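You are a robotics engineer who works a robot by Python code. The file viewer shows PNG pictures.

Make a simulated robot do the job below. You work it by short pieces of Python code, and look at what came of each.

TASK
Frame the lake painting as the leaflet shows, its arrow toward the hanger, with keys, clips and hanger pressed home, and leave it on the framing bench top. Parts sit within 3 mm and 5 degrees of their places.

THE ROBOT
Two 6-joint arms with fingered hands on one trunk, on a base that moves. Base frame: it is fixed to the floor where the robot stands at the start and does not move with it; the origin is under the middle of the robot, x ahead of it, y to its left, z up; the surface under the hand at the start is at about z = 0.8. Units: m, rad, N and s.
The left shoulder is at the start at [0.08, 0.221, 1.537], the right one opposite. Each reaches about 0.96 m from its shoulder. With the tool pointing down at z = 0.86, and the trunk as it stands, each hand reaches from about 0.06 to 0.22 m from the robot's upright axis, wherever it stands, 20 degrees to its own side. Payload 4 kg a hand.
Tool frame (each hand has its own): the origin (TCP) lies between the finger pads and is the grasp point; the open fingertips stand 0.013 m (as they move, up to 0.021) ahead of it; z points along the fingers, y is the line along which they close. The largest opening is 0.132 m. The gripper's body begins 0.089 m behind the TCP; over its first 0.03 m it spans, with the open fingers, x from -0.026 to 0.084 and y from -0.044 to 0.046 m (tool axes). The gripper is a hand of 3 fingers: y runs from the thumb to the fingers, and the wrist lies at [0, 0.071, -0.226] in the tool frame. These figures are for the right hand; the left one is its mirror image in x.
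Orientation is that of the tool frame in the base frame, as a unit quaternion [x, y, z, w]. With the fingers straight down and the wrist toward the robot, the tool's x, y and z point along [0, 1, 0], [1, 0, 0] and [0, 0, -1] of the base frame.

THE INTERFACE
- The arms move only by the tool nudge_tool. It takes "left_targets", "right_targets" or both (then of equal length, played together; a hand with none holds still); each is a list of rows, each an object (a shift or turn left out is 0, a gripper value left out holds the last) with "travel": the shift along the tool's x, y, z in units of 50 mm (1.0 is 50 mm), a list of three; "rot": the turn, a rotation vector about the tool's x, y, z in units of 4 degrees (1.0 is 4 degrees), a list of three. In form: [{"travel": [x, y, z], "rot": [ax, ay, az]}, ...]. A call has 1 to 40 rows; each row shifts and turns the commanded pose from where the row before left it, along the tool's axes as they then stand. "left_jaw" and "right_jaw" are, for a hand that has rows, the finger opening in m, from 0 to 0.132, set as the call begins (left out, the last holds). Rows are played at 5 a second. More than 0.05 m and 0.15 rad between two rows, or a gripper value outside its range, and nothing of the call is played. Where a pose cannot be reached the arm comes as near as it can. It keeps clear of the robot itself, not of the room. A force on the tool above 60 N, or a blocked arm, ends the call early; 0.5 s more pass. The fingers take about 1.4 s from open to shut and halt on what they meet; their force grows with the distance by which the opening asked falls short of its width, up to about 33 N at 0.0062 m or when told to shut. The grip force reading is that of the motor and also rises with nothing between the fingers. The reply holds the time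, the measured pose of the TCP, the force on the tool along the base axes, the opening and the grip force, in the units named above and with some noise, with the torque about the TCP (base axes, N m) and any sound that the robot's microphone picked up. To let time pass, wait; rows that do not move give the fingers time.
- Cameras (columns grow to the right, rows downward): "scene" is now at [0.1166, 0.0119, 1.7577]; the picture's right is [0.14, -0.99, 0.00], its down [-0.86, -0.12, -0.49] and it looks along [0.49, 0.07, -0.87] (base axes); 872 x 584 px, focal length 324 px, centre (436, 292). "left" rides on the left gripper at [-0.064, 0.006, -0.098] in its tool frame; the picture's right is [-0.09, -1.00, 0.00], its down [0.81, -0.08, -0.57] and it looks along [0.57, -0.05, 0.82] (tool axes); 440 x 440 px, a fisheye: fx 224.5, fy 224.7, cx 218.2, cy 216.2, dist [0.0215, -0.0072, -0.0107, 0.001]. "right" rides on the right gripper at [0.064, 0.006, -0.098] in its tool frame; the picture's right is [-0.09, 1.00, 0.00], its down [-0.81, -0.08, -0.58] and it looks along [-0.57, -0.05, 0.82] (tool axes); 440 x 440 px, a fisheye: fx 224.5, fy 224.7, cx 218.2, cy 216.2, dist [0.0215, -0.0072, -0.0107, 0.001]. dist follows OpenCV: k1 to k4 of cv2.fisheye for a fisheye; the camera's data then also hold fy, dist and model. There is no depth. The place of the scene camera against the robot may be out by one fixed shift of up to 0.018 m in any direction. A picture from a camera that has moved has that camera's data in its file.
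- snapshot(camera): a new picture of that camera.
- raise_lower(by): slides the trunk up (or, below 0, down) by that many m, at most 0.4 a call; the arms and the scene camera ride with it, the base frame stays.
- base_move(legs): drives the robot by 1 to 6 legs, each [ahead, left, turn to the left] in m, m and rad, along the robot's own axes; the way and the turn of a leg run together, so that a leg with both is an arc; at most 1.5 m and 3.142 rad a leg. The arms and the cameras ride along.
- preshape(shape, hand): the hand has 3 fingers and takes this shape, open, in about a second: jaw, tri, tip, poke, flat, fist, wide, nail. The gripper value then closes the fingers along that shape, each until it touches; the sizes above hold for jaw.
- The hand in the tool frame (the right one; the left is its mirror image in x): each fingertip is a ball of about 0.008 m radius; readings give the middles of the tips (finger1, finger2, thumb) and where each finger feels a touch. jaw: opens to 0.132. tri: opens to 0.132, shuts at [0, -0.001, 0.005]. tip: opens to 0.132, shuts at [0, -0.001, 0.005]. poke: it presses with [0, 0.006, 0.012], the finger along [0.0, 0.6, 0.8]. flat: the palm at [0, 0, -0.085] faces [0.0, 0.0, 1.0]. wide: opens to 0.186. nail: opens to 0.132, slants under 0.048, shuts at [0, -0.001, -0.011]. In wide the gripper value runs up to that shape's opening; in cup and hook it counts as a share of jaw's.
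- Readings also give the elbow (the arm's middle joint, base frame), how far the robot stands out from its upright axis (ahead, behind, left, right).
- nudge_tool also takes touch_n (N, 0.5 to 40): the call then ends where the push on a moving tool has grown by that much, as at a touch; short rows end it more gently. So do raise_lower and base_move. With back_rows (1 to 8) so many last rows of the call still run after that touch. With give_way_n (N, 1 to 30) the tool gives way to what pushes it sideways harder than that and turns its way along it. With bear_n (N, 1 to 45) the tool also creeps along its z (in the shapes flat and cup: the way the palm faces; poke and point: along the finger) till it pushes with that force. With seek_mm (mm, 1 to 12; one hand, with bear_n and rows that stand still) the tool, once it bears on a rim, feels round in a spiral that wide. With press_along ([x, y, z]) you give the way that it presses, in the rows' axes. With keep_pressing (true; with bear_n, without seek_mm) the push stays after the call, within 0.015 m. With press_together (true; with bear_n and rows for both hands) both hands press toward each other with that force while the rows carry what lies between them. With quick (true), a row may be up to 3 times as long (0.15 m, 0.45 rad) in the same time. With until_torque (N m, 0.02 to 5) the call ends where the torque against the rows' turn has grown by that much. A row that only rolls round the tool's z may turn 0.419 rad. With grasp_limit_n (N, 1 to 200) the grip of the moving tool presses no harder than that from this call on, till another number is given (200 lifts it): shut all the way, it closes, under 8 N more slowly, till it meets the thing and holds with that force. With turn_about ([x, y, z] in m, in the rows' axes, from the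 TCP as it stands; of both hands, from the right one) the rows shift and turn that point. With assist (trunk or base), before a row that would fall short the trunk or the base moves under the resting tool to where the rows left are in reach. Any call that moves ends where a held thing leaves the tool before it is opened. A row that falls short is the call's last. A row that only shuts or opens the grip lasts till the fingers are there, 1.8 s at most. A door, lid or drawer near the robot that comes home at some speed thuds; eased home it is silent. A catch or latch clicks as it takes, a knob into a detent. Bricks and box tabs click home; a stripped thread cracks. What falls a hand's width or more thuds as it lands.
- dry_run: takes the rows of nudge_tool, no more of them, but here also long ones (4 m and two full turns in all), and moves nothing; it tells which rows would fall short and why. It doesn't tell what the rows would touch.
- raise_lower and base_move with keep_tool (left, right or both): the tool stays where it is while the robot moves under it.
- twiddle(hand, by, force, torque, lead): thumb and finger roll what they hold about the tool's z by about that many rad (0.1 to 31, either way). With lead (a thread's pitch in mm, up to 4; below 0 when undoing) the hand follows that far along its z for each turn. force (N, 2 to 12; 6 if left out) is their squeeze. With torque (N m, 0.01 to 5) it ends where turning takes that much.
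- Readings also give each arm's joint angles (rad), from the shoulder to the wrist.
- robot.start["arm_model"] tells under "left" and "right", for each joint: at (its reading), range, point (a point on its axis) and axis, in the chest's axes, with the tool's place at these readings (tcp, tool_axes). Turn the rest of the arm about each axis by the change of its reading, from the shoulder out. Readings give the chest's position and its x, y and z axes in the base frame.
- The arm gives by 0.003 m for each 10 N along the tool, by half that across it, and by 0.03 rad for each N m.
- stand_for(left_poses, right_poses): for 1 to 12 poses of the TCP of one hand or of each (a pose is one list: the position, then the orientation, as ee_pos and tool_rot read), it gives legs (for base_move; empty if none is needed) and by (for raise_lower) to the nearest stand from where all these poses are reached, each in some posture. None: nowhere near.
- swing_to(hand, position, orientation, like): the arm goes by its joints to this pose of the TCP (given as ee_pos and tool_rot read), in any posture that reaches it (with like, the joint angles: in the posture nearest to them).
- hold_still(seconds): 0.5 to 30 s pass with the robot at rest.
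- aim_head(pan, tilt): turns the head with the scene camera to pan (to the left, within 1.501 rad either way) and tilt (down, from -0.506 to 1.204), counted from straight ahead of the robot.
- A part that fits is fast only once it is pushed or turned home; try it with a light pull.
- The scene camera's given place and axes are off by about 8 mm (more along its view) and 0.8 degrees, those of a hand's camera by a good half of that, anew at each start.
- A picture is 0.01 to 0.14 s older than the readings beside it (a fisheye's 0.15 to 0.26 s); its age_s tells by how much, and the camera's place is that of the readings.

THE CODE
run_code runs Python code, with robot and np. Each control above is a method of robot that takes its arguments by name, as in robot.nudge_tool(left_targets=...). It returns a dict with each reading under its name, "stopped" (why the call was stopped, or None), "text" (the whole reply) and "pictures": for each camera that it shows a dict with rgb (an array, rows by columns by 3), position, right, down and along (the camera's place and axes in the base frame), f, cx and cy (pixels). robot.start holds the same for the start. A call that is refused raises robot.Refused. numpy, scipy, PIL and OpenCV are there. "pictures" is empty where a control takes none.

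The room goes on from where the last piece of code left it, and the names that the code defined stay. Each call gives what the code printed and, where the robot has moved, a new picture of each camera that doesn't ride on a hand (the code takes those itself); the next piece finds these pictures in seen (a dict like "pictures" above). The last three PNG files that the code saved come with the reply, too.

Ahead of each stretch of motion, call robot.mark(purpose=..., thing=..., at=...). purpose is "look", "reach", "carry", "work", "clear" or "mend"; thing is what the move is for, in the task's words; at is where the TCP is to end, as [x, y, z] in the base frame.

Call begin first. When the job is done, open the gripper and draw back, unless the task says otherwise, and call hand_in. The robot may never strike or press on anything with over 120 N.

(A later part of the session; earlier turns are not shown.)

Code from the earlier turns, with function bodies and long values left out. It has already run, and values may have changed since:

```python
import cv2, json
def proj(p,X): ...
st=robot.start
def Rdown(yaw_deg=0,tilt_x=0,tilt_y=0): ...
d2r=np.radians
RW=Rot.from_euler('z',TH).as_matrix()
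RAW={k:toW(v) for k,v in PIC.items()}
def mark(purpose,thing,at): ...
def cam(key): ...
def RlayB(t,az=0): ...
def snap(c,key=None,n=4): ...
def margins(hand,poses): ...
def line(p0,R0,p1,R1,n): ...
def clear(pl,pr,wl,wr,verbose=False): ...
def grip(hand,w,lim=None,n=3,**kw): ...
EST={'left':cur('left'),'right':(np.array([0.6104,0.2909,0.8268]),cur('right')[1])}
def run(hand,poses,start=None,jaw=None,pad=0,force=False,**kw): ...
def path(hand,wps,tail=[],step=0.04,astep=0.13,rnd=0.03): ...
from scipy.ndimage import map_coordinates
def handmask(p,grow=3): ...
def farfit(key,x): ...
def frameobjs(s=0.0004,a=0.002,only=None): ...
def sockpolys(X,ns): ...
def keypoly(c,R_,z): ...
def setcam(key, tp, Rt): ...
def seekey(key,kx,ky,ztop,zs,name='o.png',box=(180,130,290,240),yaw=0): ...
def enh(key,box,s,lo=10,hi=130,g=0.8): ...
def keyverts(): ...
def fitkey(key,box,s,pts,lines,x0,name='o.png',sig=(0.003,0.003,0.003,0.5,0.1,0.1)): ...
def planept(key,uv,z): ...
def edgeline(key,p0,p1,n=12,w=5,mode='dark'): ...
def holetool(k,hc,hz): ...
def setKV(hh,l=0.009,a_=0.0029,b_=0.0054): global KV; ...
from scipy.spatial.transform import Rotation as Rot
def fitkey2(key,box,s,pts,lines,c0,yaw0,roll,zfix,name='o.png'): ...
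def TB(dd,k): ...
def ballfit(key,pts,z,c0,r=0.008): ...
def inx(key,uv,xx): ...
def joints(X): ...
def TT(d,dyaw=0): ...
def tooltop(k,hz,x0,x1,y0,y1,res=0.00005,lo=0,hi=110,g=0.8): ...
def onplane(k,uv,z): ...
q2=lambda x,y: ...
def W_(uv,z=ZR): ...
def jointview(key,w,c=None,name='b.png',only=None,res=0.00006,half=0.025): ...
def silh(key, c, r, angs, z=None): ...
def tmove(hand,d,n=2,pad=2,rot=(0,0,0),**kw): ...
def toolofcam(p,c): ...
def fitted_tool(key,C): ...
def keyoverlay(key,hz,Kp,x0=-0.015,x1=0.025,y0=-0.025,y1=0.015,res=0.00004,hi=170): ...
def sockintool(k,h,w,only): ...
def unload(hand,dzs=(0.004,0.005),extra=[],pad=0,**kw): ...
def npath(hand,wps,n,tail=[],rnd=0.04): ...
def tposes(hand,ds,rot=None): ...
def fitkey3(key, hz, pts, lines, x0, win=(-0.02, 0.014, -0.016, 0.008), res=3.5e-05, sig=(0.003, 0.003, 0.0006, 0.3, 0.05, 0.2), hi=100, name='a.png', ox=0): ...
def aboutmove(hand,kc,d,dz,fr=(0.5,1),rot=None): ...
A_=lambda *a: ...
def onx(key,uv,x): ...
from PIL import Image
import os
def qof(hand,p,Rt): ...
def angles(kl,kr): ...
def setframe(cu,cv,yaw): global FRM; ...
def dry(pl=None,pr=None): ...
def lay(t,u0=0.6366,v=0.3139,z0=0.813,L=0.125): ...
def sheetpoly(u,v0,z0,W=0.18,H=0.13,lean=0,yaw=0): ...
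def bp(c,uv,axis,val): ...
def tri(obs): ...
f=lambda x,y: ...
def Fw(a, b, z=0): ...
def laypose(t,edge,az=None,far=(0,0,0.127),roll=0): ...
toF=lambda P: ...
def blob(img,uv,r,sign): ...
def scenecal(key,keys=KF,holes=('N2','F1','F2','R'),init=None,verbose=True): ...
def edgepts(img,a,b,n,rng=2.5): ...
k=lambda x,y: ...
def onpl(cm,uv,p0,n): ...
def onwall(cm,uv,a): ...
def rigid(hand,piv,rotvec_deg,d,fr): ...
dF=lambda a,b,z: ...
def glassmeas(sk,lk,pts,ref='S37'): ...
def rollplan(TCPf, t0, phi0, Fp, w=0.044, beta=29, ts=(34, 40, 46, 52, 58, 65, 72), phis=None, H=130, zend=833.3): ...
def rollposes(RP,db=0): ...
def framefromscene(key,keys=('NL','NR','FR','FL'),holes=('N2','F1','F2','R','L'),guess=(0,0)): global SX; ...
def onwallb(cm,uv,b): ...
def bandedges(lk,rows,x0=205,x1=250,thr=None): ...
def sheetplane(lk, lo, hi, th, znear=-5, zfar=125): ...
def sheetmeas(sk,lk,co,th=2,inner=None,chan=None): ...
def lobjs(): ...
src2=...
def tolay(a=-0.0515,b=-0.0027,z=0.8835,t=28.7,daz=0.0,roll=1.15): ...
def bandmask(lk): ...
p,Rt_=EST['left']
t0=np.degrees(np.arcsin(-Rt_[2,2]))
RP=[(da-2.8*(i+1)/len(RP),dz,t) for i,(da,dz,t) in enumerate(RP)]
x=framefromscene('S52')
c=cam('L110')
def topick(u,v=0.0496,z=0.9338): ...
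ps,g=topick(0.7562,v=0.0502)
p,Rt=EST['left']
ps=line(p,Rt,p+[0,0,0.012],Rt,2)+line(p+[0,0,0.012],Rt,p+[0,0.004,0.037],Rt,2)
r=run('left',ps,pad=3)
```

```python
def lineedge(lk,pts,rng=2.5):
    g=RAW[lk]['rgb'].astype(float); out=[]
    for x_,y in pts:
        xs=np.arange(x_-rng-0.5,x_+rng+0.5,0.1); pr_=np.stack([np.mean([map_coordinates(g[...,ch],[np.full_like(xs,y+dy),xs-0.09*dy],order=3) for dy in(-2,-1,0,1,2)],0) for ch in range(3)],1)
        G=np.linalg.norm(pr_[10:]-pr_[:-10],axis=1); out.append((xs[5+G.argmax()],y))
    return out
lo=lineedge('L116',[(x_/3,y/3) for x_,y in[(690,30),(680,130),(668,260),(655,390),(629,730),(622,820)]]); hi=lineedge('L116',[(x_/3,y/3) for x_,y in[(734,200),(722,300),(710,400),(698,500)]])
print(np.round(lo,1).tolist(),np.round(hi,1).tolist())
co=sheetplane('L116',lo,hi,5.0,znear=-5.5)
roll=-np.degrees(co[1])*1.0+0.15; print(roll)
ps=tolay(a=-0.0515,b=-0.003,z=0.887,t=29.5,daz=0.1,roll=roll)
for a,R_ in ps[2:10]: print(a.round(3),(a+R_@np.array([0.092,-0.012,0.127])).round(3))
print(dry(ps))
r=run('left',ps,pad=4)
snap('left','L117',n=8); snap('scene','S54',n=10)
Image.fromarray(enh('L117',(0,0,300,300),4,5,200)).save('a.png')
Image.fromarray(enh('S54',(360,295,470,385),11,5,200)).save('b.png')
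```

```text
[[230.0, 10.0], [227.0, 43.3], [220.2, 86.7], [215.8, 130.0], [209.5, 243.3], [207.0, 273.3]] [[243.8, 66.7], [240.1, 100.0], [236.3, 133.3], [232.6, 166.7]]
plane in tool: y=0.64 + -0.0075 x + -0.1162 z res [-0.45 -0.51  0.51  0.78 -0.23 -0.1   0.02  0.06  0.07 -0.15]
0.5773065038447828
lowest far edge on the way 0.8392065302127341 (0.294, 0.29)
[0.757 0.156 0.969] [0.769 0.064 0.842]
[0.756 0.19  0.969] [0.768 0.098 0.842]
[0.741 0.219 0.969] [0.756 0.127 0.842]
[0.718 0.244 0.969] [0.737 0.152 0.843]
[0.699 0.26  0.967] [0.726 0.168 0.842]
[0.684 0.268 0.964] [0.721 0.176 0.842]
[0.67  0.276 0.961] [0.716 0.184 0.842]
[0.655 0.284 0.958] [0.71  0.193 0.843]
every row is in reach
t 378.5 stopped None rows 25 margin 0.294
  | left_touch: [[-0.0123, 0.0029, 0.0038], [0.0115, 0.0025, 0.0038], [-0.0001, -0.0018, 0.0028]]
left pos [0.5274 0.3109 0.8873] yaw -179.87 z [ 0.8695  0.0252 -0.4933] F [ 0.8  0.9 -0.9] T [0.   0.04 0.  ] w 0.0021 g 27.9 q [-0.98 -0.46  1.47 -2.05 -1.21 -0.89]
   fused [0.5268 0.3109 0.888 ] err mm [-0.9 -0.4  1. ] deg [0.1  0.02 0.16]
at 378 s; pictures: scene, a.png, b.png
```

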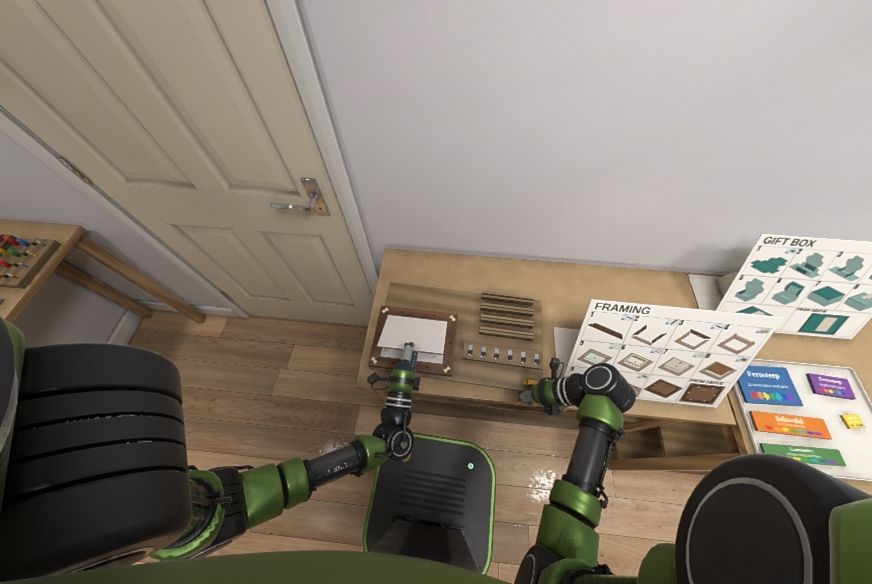

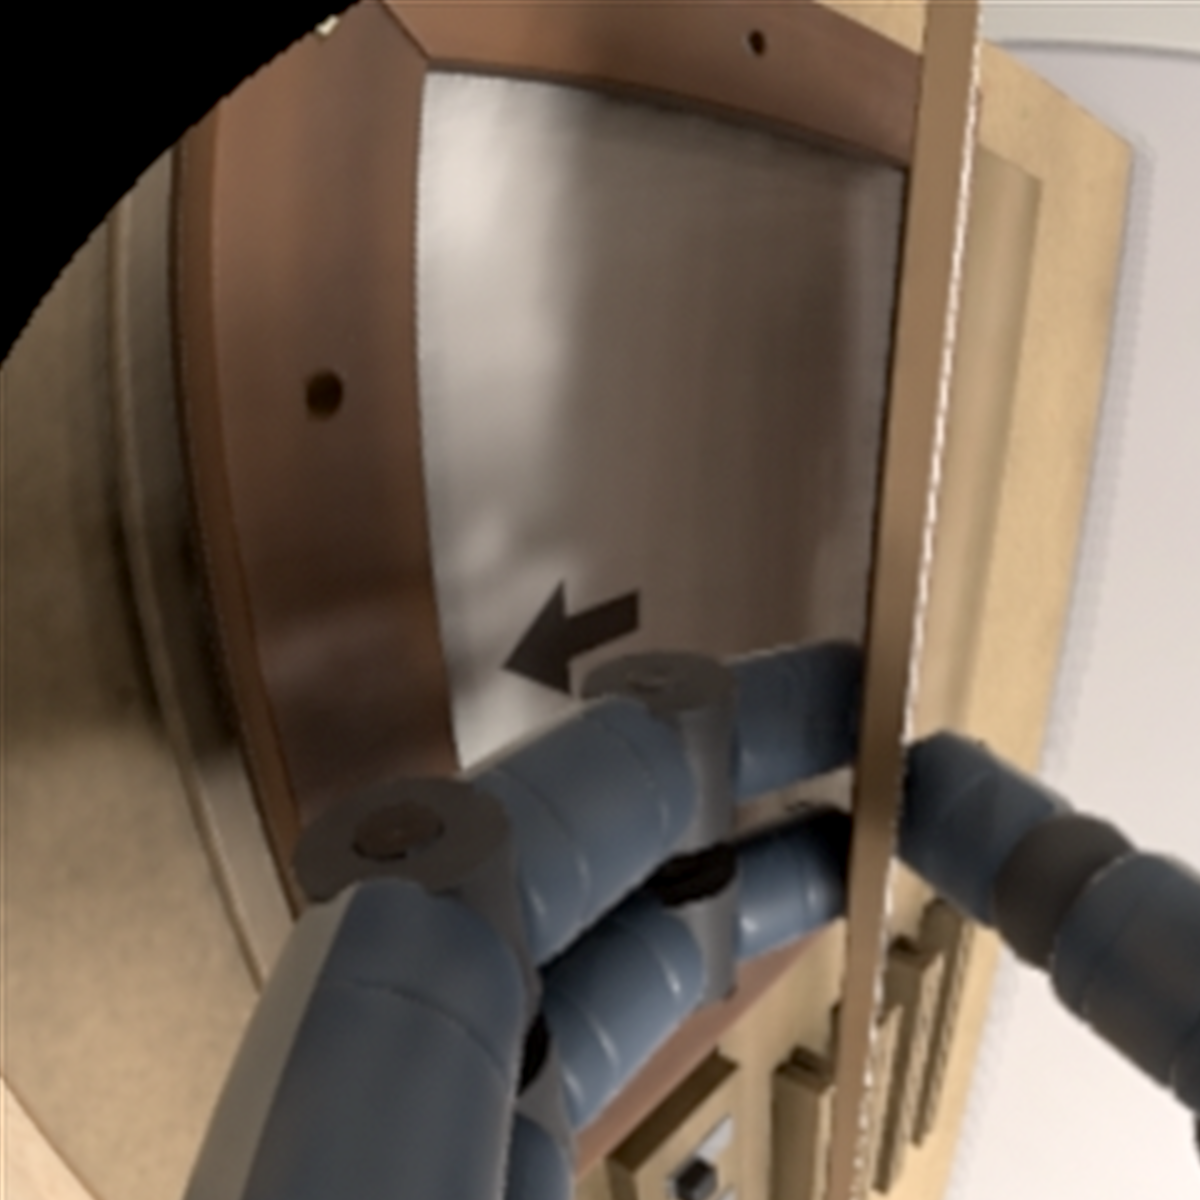

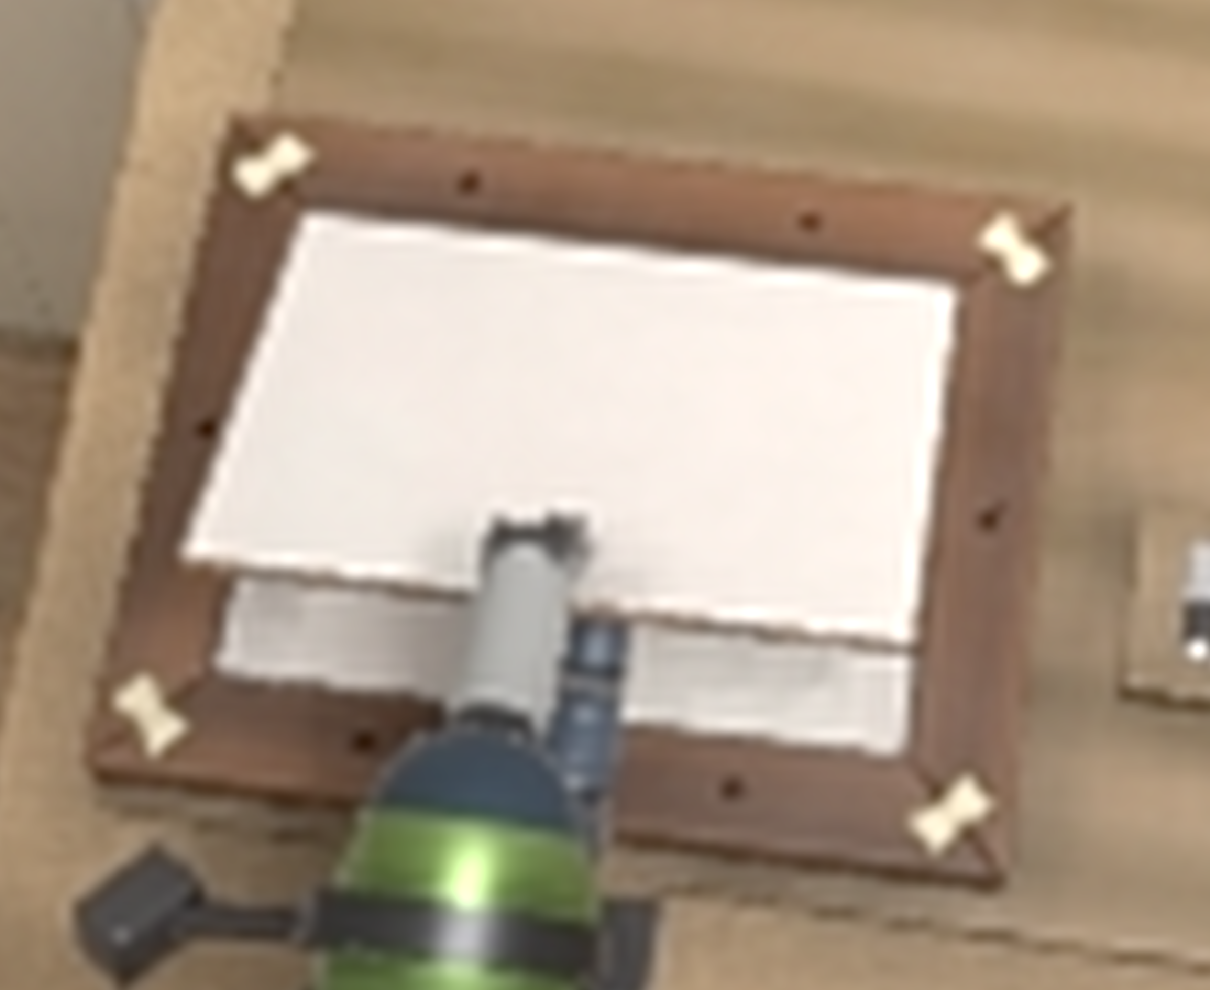

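```python
print([k for k in RAW if k[0]=='S'][:10], sorted(os.listdir('.'))[:60])
Image.fromarray(enh('S54',(555,345,765,415),8,20,250,1.0)).save('a.png')
Image.fromarray(enh('S54',(385,325,440,362),20,120,230,1.0)).save('b.png')
```

```text
['S0', 'S1', 'S2', 'S3', 'S30', 'S31', 'S32', 'S33', 'S34', 'S35'] ['.link', '.mark', '.new', '.shown', 'L20.png', 'L22.png', 'L23.png', 'L31.png', 'L37.png', 'L39.png', 'L42.png', 'L45.png', 'L51.png', 'R22.png', 'S30.png', 'a.png', 'b.png', 'c.png', 'f.png', 'l.png', 'now.json', 'o.png', 'o2.png', 'ol.png', 'or.png', 'pics', 'printed.txt', 'r.png', 's.png', 'z.png']
at 378 s; pictures: a.png, b.png
```

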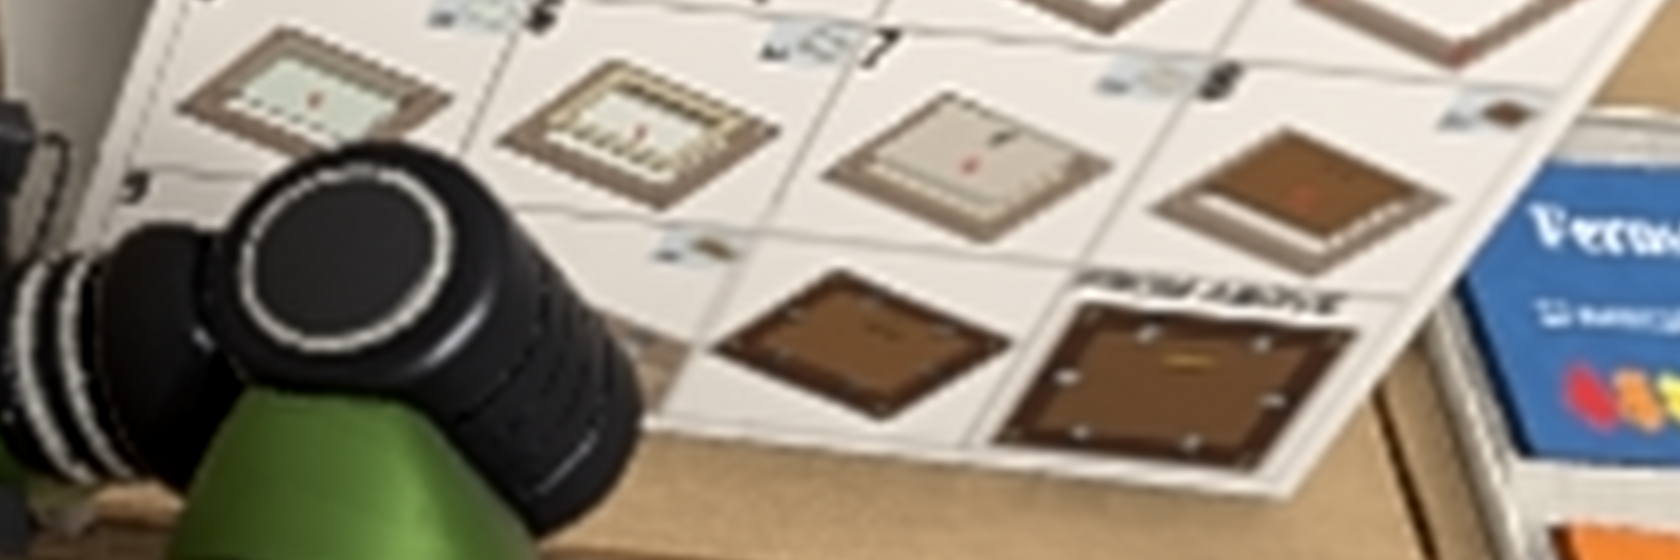

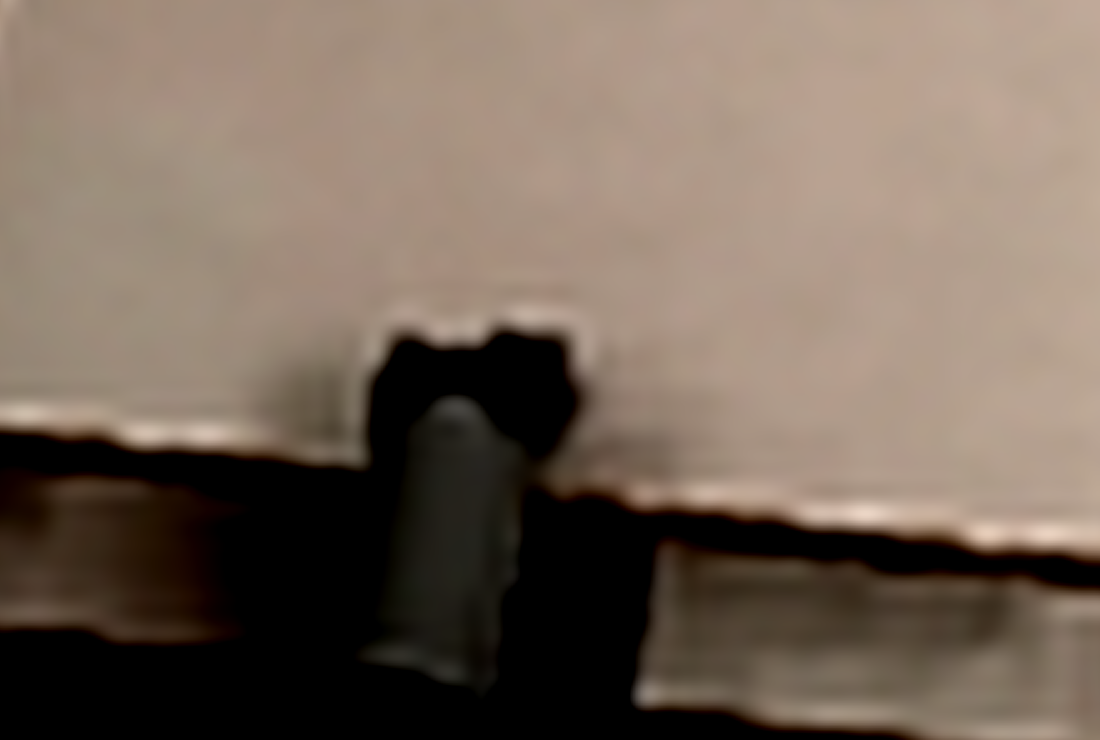

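```python
def RlayA(t,az=0,roll=0): return Rot.from_euler('z',az,degrees=True).as_matrix()@Rot.from_euler('x',roll,degrees=True).as_matrix()@RlayB(t)@Rot.from_euler('z',180,degrees=True).as_matrix()
def Rroll(t,g,az=0): return RlayB(t,az)@Rot.from_euler('z',g,degrees=True).as_matrix()
for sg in(1,-1):
    print('dir',sg)
    for g_ in range(0,181,30): print(g_,qof('left',(0.53,0.315,0.985),Rroll(24,sg*g_)))
print('lay')
for t,p in((24,(0.534,0.313,0.885)),(35,(0.54,0.313,0.88)),(50,(0.54,0.313,0.865)),(60,(0.54,0.313,0.858)),(72,(0.54,0.313,0.85)),(80,(0.54,0.313,0.85))): print(t,qof('left',p,RlayA(t)))
for k_,pts in(('L114',[(838,603),(912,680),(1105,775)]),('L117',None)):
    if pts: print([onx(k_,(a/3,b/3),0).tolist() for a,b in pts],[onx(k_,(a/3,b/3),-0.012).tolist() for a,b in[(485,515),(362,545),(185,690)]])
print([onx('L116',(a/3,b/3),0).tolist() for a,b in[(715,595),(790,668),(1015,760)]])
Image.fromarray(enh('L114',(240,160,420,340),6,5,160)).save('a.png')
```

```text
dir 1
0 [(np.float64(0.58), [-0.92, -0.58, 1.79, 1.03, 1.11, 2.15]), (np.float64(0.58), [-0.92, -0.58, 1.79, -2.11, -1.11, -0.99])]
30 [(np.float64(0.51), [-0.7, -0.64, 1.84, 0.61, 0.67, 2.08]), (np.float64(0.33), [-0.7, -0.64, 1.84, -2.53, -0.67, -1.06])]
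60 [(np.float64(0.35), [-0.45, -0.68, 1.93, -0.44, 0.33, 2.65]), (np.float64(0.16), [-0.45, -0.68, 1.93, 2.7, -0.33, -0.49])]
90 [(np.float64(0.32), [-0.32, -0.69, 2.04, -1.86, 0.41, -2.68]), (np.float64(0.46), [-0.32, -0.69, 2.04, 1.28, -0.41, 0.46])]
120 [(np.float64(0.27), [-0.36, -0.67, 2.13, -2.59, 0.66, -2.4]), (np.float64(0.44), [-0.36, -0.67, 2.13, 0.55, -0.66, 0.75])]
150 [(np.float64(-0.2), [-0.49, -0.62, 2.18, -3.07, 0.95, -2.34]), (np.float64(0.39), [-0.49, -0.62, 2.18, 0.07, -0.95, 0.8])]
180 [(np.float64(0.0), [-0.66, -0.56, 2.17, 2.86, 1.26, -2.44]), (np.float64(0.39), [-0.66, -0.56, 2.17, -0.28, -1.26, 0.7])]
dir -1
0 [(np.float64(0.58), [-0.92, -0.58, 1.79, 1.03, 1.11, 2.15]), (np.float64(0.58), [-0.92, -0.58, 1.79, -2.11, -1.11, -0.99])]
30 [(np.float64(0.57), [-1.03, -0.51, 1.79, 1.32, 1.44, 2.39]), (np.float64(0.57), [-1.03, -0.51, 1.79, -1.82, -1.44, -0.76])]
60 [(np.float64(0.32), [-1.05, -0.46, 1.83, 1.61, 1.64, 2.69]), (np.float64(0.37), [-1.05, -0.46, 1.83, -1.54, -1.64, -0.46])]
90 [(np.float64(-0.01), [-1.02, -0.44, 1.92, 1.91, 1.72, 3.01]), (np.float64(0.29), [-1.02, -0.44, 1.92, -1.23, -1.72, -0.13])]
120 [(np.float64(0.06), [-0.93, -0.46, 2.02, 2.23, 1.68, -2.94]), (np.float64(0.33), [-0.93, -0.46, 2.02, -0.91, -1.68, 0.2])]
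150 [(np.float64(0.32), [-0.81, -0.5, 2.12, 2.54, 1.52, -2.65]), (np.float64(0.45), [-0.81, -0.5, 2.12, -0.6, -1.52, 0.49])]
180 [(np.float64(0.0), [-0.66, -0.56, 2.17, 2.86, 1.26, -2.44]), (np.float64(0.39), [-0.66, -0.56, 2.17, -0.28, -1.26, 0.7])]
lay
24 [(np.float64(0.04), [-0.65, -0.5, 1.84, 2.82, 1.0, -2.36]), (np.float64(0.66), [-0.65, -0.5, 1.84, -0.32, -1.0, 0.78])]
35 [(np.float64(-0.14), [-0.54, -0.43, 1.88, 3.0, 1.23, -2.57]), (np.float64(0.68), [-0.54, -0.43, 1.88, -0.14, -1.23, 0.58])]
50 [(np.float64(-0.28), [-0.43, -0.32, 1.85, -3.14, 1.53, -2.7]), (np.float64(0.47), [-0.43, -0.32, 1.85, 0.0, -1.53, 0.44])]
60 [(np.float64(-0.21), [-0.38, -0.22, 1.79, -3.07, 1.73, -2.76]), (np.float64(0.28), [-0.38, -0.22, 1.79, 0.07, -1.73, 0.39])]
72 [(np.float64(-0.15), [-0.33, -0.1, 1.67, -3.01, 1.93, -2.79]), (np.float64(0.08), [-0.33, -0.1, 1.67, 0.13, -1.93, 0.35])]
80 [(np.float64(-0.11), [-0.3, -0.02, 1.57, -2.97, 2.06, -2.8]), (np.float64(-0.05), [-0.3, -0.02, 1.57, 0.17, -2.06, 0.34])]
[[0.0, -31.8, 7.5], [-0.0, -39.3, -13.8], [0.0, -66.2, -34.2]] [[-12.0, 29.3, 6.4], [-12.0, 45.9, -6.0], [-12.0, 55.4, -42.1]]
[[0.0, -9.6, 6.6], [0.0, -19.6, -12.9], [0.0, -50.5, -31.1]]
at 378 s; pictures: a.png
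```

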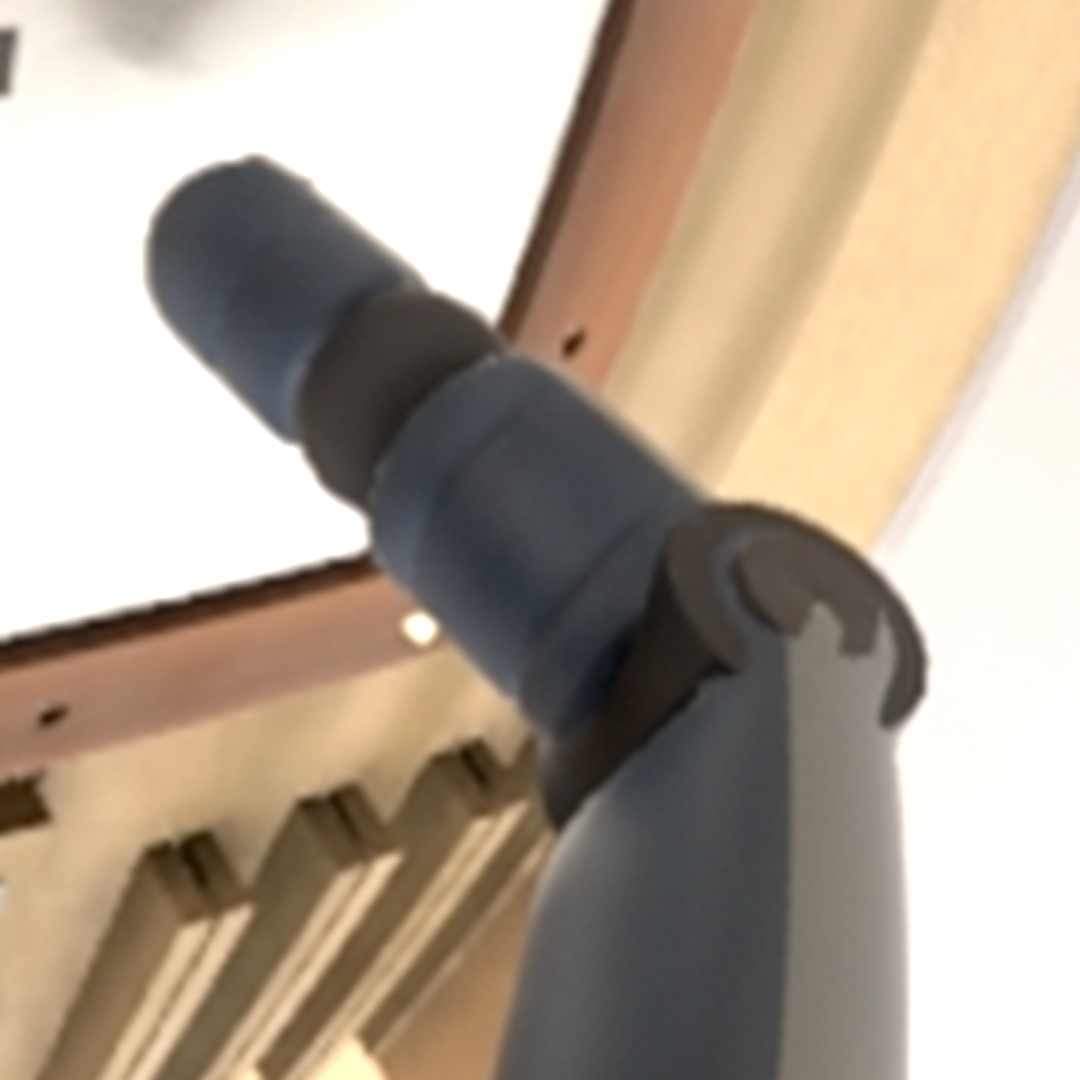

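```python
def bandmask(lk):
    m=handmask(cam(lk)).astype(np.uint8); cv2.fillPoly(m,[np.array([[228,0],[248,0],[243,60],[232,160],[220,300],[204,300],[214,160],[223,60]],np.int32)],1); return m>0
lo=lineedge('L117',[(x_/4,y/4) for x_,y in[(922,20),(913,120),(897,280),(882,450),(868,600),(845,970),(833,1100)]],1.5); hi=lineedge('L117',[(x_/4,y/4) for x_,y in[(968,200),(953,330),(938,480),(925,620)]],1.5)
co=sheetplane('L117',lo,hi,5.0,znear=-5.5)
cot=co-np.array([2.5,0,0])  # upper face
tp,Rt,p0,nrm,res=sheetmeas('S54','L117',cot,th=0)
for f_ in('b.png','c.png'): os.remove(f_)
p,R0=EST['left']; H=Fw(-0.0495,0.0015,0.903); RH=RlayA(22,FRM[2],0.5)
N=26; ps=[]
for i in range(1,N+1):
    s_=i/N; g_=180*(s_*0.75+0.25*(3*s_**2-2*s_**3)); t=29.5+(17-29.5)*min(1,s_/0.35) if s_<0.7 else 17+5*(s_-0.7)/0.3
    R_=Rot.from_euler('z',FRM[2],degrees=True).as_matrix()@Rot.from_euler('x',0.5,degrees=True).as_matrix()@Rroll(t,-g_)
    low=min((R_@np.array([x_,y_,z_]))[2] for x_ in(-0.093,0.093) for y_,z_ in((-0.020,0.125),(-0.008,0.125),(0,-0.006)))
    q=p+(H-p)*s_; q[2]=max(q[2]+0.06*np.sin(np.pi*s_)**0.8*0,0.846-low) if 0<i<N else q[2]; ps.append([q,R_])
zs=np.array([p[2]]+[a[0][2] for a in ps]); zsm=np.maximum(zs,np.convolve(np.r_[zs[0],zs[0],zs,zs[-1],zs[-1]],np.ones(5)/5,'valid')); zsm[-1]=zs[-1]
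for a,z_ in zip(ps,zsm[1:]): a[0][2]=z_
ps=[tuple(a) for a in ps]
print(np.round(zsm,3)); print(margins('left',ps),dry(ps),np.degrees(Rot.from_matrix(ps[-1][1]@RH.T).magnitude()))
print('max step',max(Rot.from_matrix(a[1]@b[1].T).magnitude() for a,b in zip(ps,[EST['left']]+ps[:-1])))
clear(ps,[EST['right']]*len(ps),0.005,0.028)
```

```text
plane in tool: y=0.15 + -0.0067 x + -0.0865 z res [ 0.09 -0.26 -0.15 -0.19  0.61 -0.18  0.08  0.15 -0.   -0.11 -0.05]
 cam L117 d mm [ 1.95  0.95 -3.14] deg [-0.04 -0.04  0.01]
  R2 [0.4992 0.3138 0.8238] yaw 181.00  n 76 mad 0.18
  R3 [0.5774 0.4202 0.8238] yaw 91.00  n 20 mad 0.09
  R4 [0.6592 0.3166 0.8238] yaw 1.00  n 0 mad -1.00
tool(F) [-51.03  -2.45] 0.8856 t 29.44 yaw rel 0.25 tilt 24.5 n_b -0.12
left mean [-1.79 89.25] z 866.0 yaw -0.22 sd 0.06
right mean [  2.87 -89.72] z 863.4 yaw 0.02 sd 0.23
far mean [59.95 -2.1 ] z 837.6 yaw 0.28 sd 0.26
nearL mean [-58.07  55.72] z 891.5 yaw 0.97 sd 0.14
nearR mean [-57.34 -56.52] z 891.0 yaw 0.54 sd 0.19
centre b -0.24  W 179.0 near yaw 0.38
[0.896 0.905 0.91  0.917 0.924 0.93  0.937 0.944 0.95  0.955 0.961 0.966 0.969 0.971 0.973 0.973 0.972 0.969 0.965 0.96  0.954 0.948 0.941 0.933 0.926 0.919 0.903]
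(0.246, 0.1) every row is in reach 1.3999596331947029e-14
max step 0.13584492584935406
clear: arms 0.150 sheetsL 0.165 sheetsR 0.095 leaflet 0.071 lowL 0.864 lowR 0.850
at 378 s; pictures: scene
```

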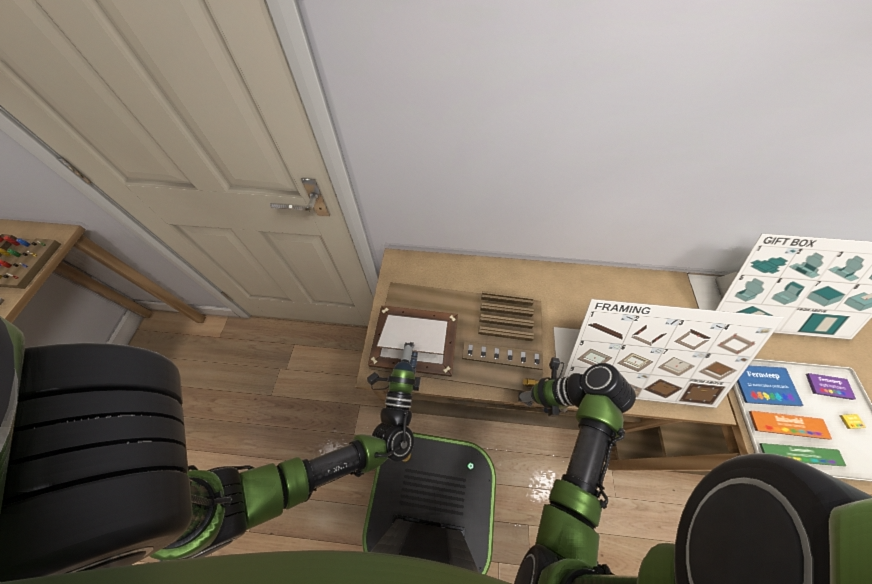

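```python
mark('carry','back board',ps[-1][0])
r=run('left',ps,pad=4)
snap('left','L118',n=8); snap('scene','S55',n=10)
Image.fromarray(enh('L118',(0,0,440,440),3,5,200)).save('a.png')
Image.fromarray(enh('S55',(360,295,470,385),11,5,200)).save('b.png')
```

```text
t 384.5 stopped None rows 30 margin 0.246
  | left_touch: [[-0.012, 0.002, 0.0046], [0.011, 0.0013, 0.0048], [-0.0001, -0.0032, 0.0038]]
left pos [0.5301 0.3161 0.9008] yaw 0.42 z [ 0.9263  0.0198 -0.3763] F [-0.2  0.4 -0.6] T [-0.01  0.04  0.01] w 0.0008 g 27.9 q [-0.71 -0.53  1.9  -0.38 -1.02  0.87]
   fused [0.5308 0.3163 0.9008] err mm [ 1.1  0.5 -2.2] deg [-0.31  0.09  0.08]
at 385 s; pictures: scene, a.png, b.png
```

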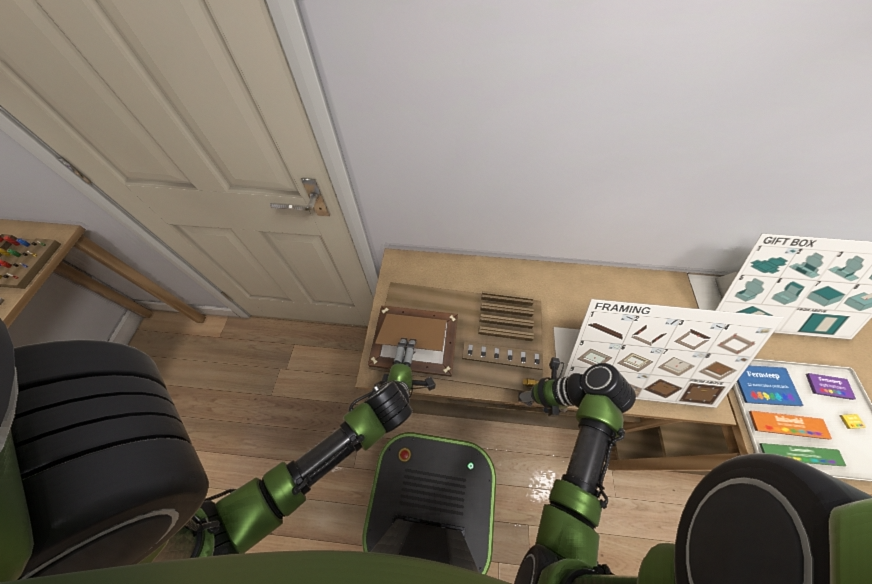

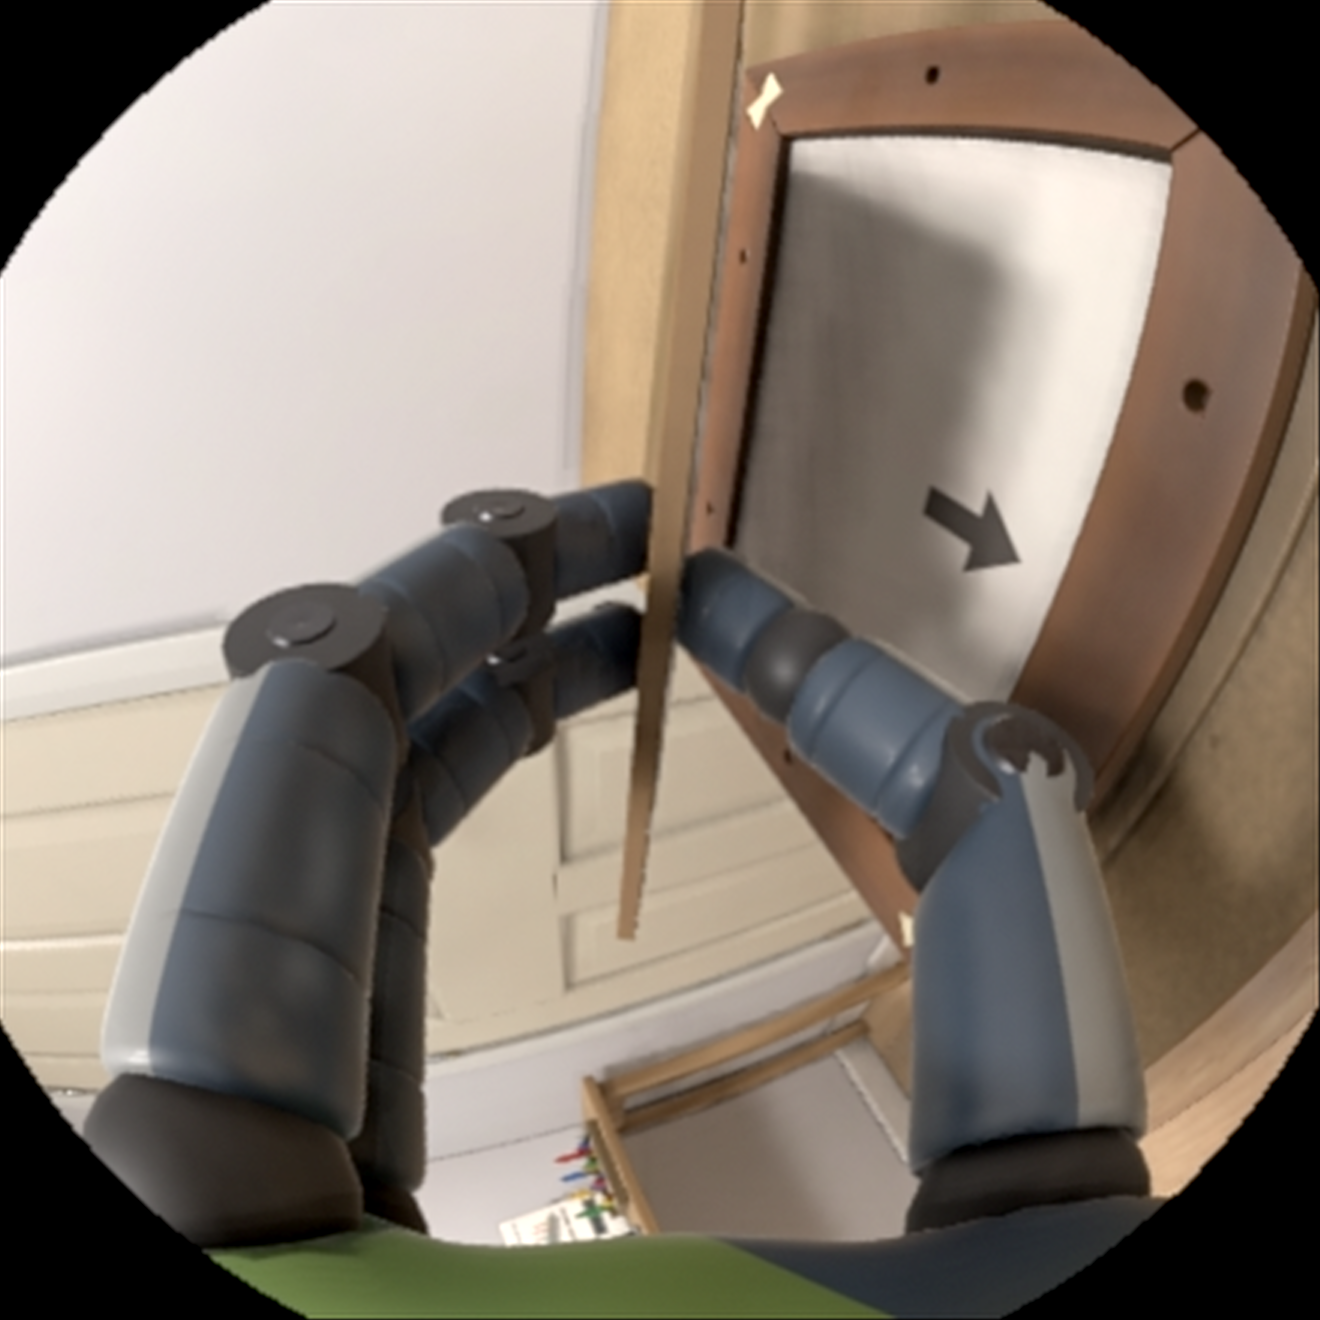

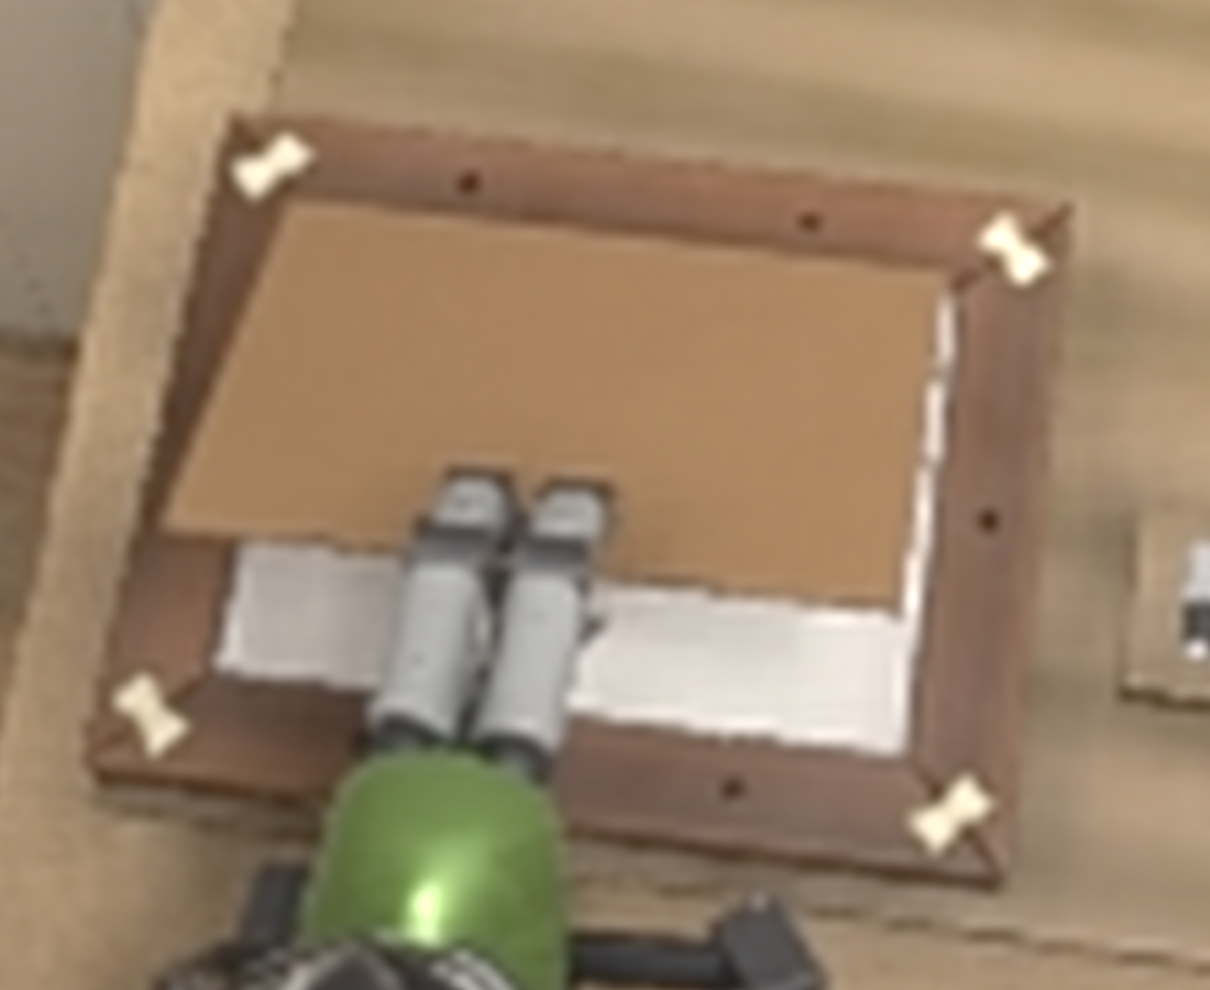

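```python
def robjs():
    o=frameobjs(0.00001,0.00001,only=('R1','R2','R4')); o['R1']['segs']=[s for s in o['R1']['segs'] if s[0]!='inner']; o['R4']['segs']=[s for s in o['R4']['segs'] if s[0]!='inner']; return o
def bandmask(lk):
    m=handmask(cam(lk)).astype(np.uint8); cv2.fillPoly(m,[np.array([[230,0],[250,0],[244,60],[233,160],[220,320],[204,320],[214,160],[225,60]],np.int32)],1); return m>0
src3=src2.replace('def sheetmeas','def boardmeas').replace('lobjs()','robjs()').replace("box=(0,0,300,260),scale=4","box=(180,0,440,320),scale=3.5").replace("n=Rt@np.array([co[1],-1,co[2]])","n=-Rt@np.array([co[1],-1,co[2]])").replace("np.c_[Rt[:,2],-Rt[:,0],Rt[:,1]]","np.c_[Rt[:,2],Rt[:,0],Rt[:,1]]").replace("a0,b0=toF(tp)+[0,0.001]","a0,b0=toF(tp)+[0,0.0005]").replace("(0.098,0.0905)","(0.09,0.0905)").replace("(0.108,-0.0905)","(0.098,-0.0905)").replace("(0.116,0.08),(0.116,-0.08)","(0.112,0.08),(0.112,-0.08)").replace("(-0.005,0.08),(-0.005,0.035)","(-0.006,0.06),(-0.006,0.035)")
exec(src3)
lo=lineedge('L118',[(x_/3,y/3) for x_,y in[(699,20),(688,130),(675,260),(662,390),(636,720),(628,810),(620,900)]],1.5); hi=lineedge('L118',[(x_/3,y/3) for x_,y in[(730,180),(718,290),(706,400),(696,500)]],1.5)
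print(np.round(lo,1).tolist(),np.round(hi,1).tolist())
co=sheetplane('L118',lo,hi,5.0,znear=-5.5)
cot=co+np.array([2.5,0,0])
tp,Rt,p0,nrm,res=boardmeas('S55','L118',cot,th=0,chan=(0.2,1.0,-0.3))
print(toF(EST['left'][0]),EST['left'][0])
```

```text
[[233.5, 6.7], [230.4, 43.3], [223.5, 86.7], [222.1, 130.0], [211.6, 240.0], [208.8, 270.0], [206.6, 300.0]] [[241.8, 60.0], [237.8, 96.7], [233.8, 133.3], [231.3, 166.7]]
plane in tool: y=-0.48 + -0.0074 x + -0.0904 z res [-0.28 -0.45  0.57 -0.35  0.06  0.25  0.2   0.26  0.35  0.33 -0.94]
 cam L118 d mm [-0.07  1.89 -0.41] deg [-0.18 -0.32 -0.21]
  R1 [0.581  0.2102 0.8238] yaw -89.00  n 64 mad 0.09
  R2 [0.4992 0.3138 0.8238] yaw 181.00  n 93 mad 0.09
  R4 [0.6592 0.3166 0.8238] yaw 1.00  n 42 mad 0.21
tool(F) [-47.36   3.63] 0.9007 t 21.77 yaw rel -0.17 tilt 26.94 n_b 0.43
left mean [-2.82 92.18] z 879.5 yaw -0.76 sd 0.06
right mean [  1.65 -90.44] z 878.8 yaw 0.26 sd 0.34
far mean [58.84  3.29] z 849.0 yaw -0.05 sd 0.23
nearL mean [-58.11  50.86] z 908.0 yaw -0.42 sd 0.25
nearR mean [-57.32 -51.14] z 908.4 yaw 0.12 sd 0.22
centre b 0.87  W 182.6 near yaw 0.44
[-0.0494  0.0015] [0.5298 0.3159 0.9028]
at 385 s; pictures: b.png, c.png
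```

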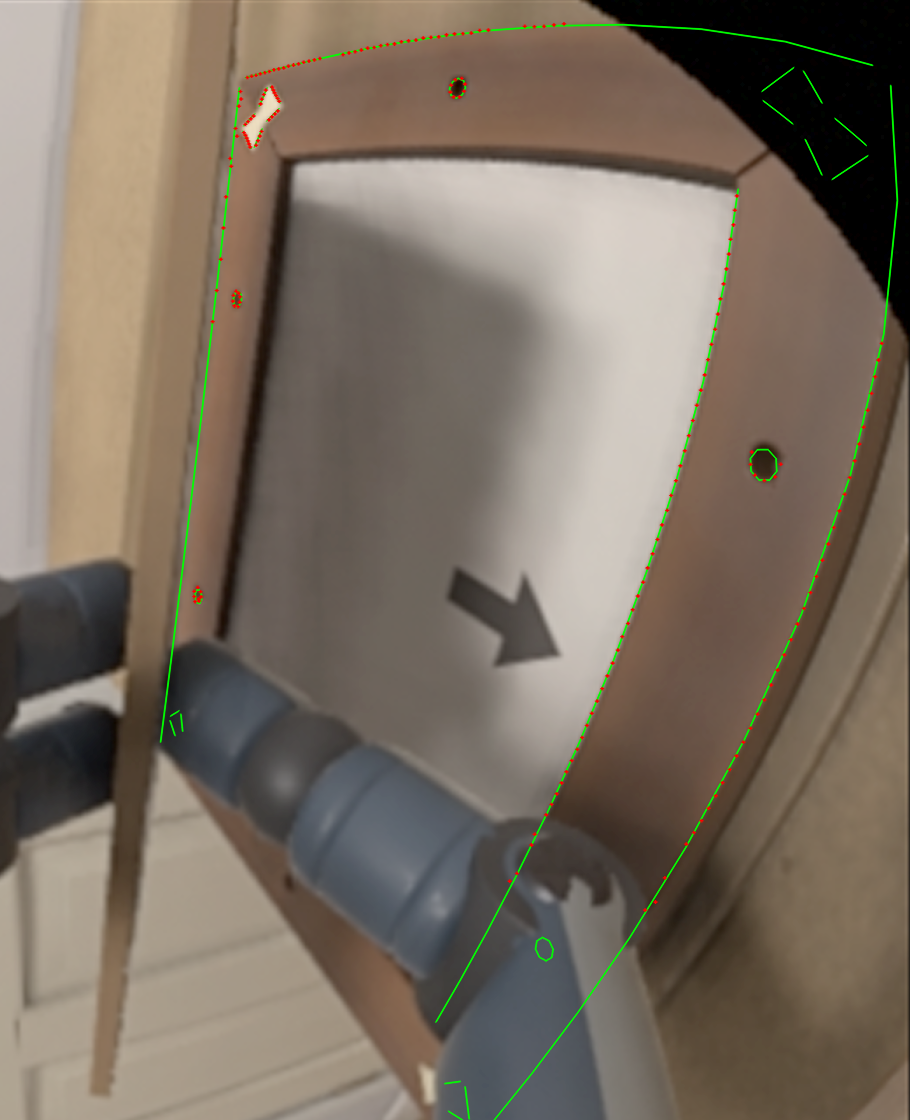

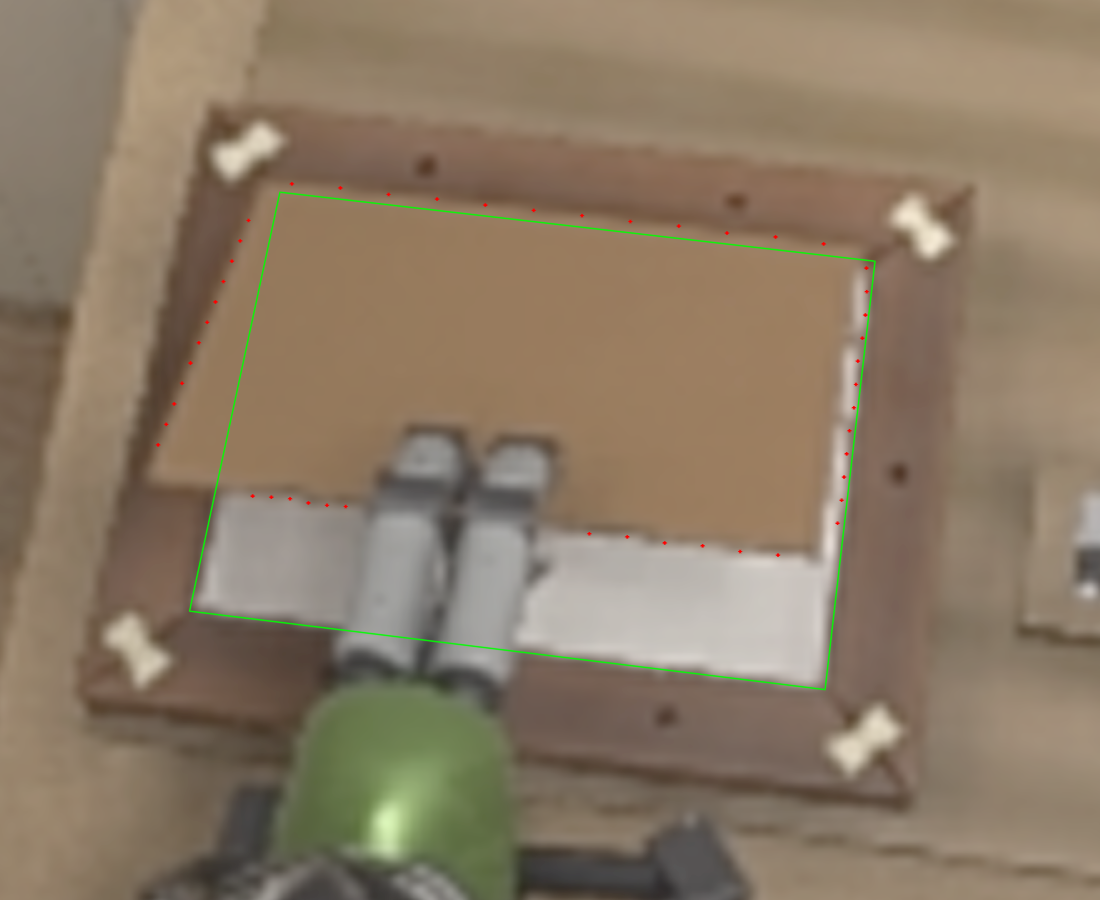

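```python
sc,_=scenecal('S55',holes=('N1','N2','F1','F2','R'),verbose=False); A=RAW['S55']['rgb'].astype(float); gch=A[...,2]-0.75*A[...,0]
def P3(a,b):
    q=Fw(a,b,0); q[2]=(p0@nrm-q@nrm)/nrm[2]; return proj(sc,q)
U=edgepts(gch,P3(0.045,-0.086),P3(-0.045,-0.086),10,1.4); print((toF(np.array([onpl(sc,uv,p0,nrm) for uv in U]))*1e3).round(1).T)
piv=Fw(0.058,0.0027,0.846)
ps=rigid('left',piv,dF(1,0,0)*0.35+np.array([0,0,0.15])+dF(0,1,0)*2.0,dF(0.004,-0.0027,-0.0165),[(0.5,0.3),(0.9,0.65),(1,1)])
r=run('left',ps,pad=3)
snap('left','L119',n=8); snap('scene','S56',n=10)
tp,Rt,p0,nrm,res=boardmeas('S56','L119',cot,th=0,chan=(0.2,1.0,-0.3))
```

```text
[[ 45.   34.1  23.5  13.1   2.9  -7.1 -16.8 -26.4 -35.8 -45. ]
 [-86.  -86.8 -86.5 -86.2 -86.8 -86.6 -86.4 -87.  -86.7 -86.6]]
t 385.8 stopped None rows 6 margin 0.645
  | left_touch: [[-0.0117, 0.002, 0.0035], [0.0108, 0.0023, 0.0046], [0.0, -0.0037, 0.0037]]
left pos [0.5355 0.3125 0.8898] yaw -0.75 z [ 0.9132  0.023  -0.4068] F [ 0.9 -0.  -0.3] T [ 0.02  0.05 -0.02] w 0.0008 g 28.4 q [-0.69 -0.5   1.86 -0.35 -1.04  0.83]
   fused [0.5361 0.3124 0.8892] err mm [ 0.1 -0.3 -0.8] deg [ 0.16 -0.12 -0.14]
 cam L119 d mm [ 0.3   2.06 -0.78] deg [ 0.21 -0.07 -0.09]
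  R1 [0.581  0.2102 0.8238] yaw -89.00  n 36 mad 0.23
  R2 [0.4992 0.3138 0.8238] yaw 181.00  n 100 mad 0.21
  R4 [0.6592 0.3166 0.8238] yaw 1.00  n 0 mad -1.00
tool(F) [-42.12  -0.22] 0.8882 t 23.86 yaw rel -0.01 tilt 29.03 n_b -0.28
left mean [ 2.54 88.83] z 866.2 yaw -0.61 sd 0.18
right mean [  6.94 -90.28] z 862.7 yaw 0.4 sd 0.48
far mean [63.33 -0.54] z 831.9 yaw 0.04 sd 0.17
nearL mean [-52.74  47.05] z 896.6 yaw 0.55 sd 0.31
nearR mean [-51.99 -54.95] z 895.6 yaw 0.45 sd 0.16
centre b -0.72  W 179.1 near yaw 0.42
at 386 s; pictures: scene, b.png, c.png
```

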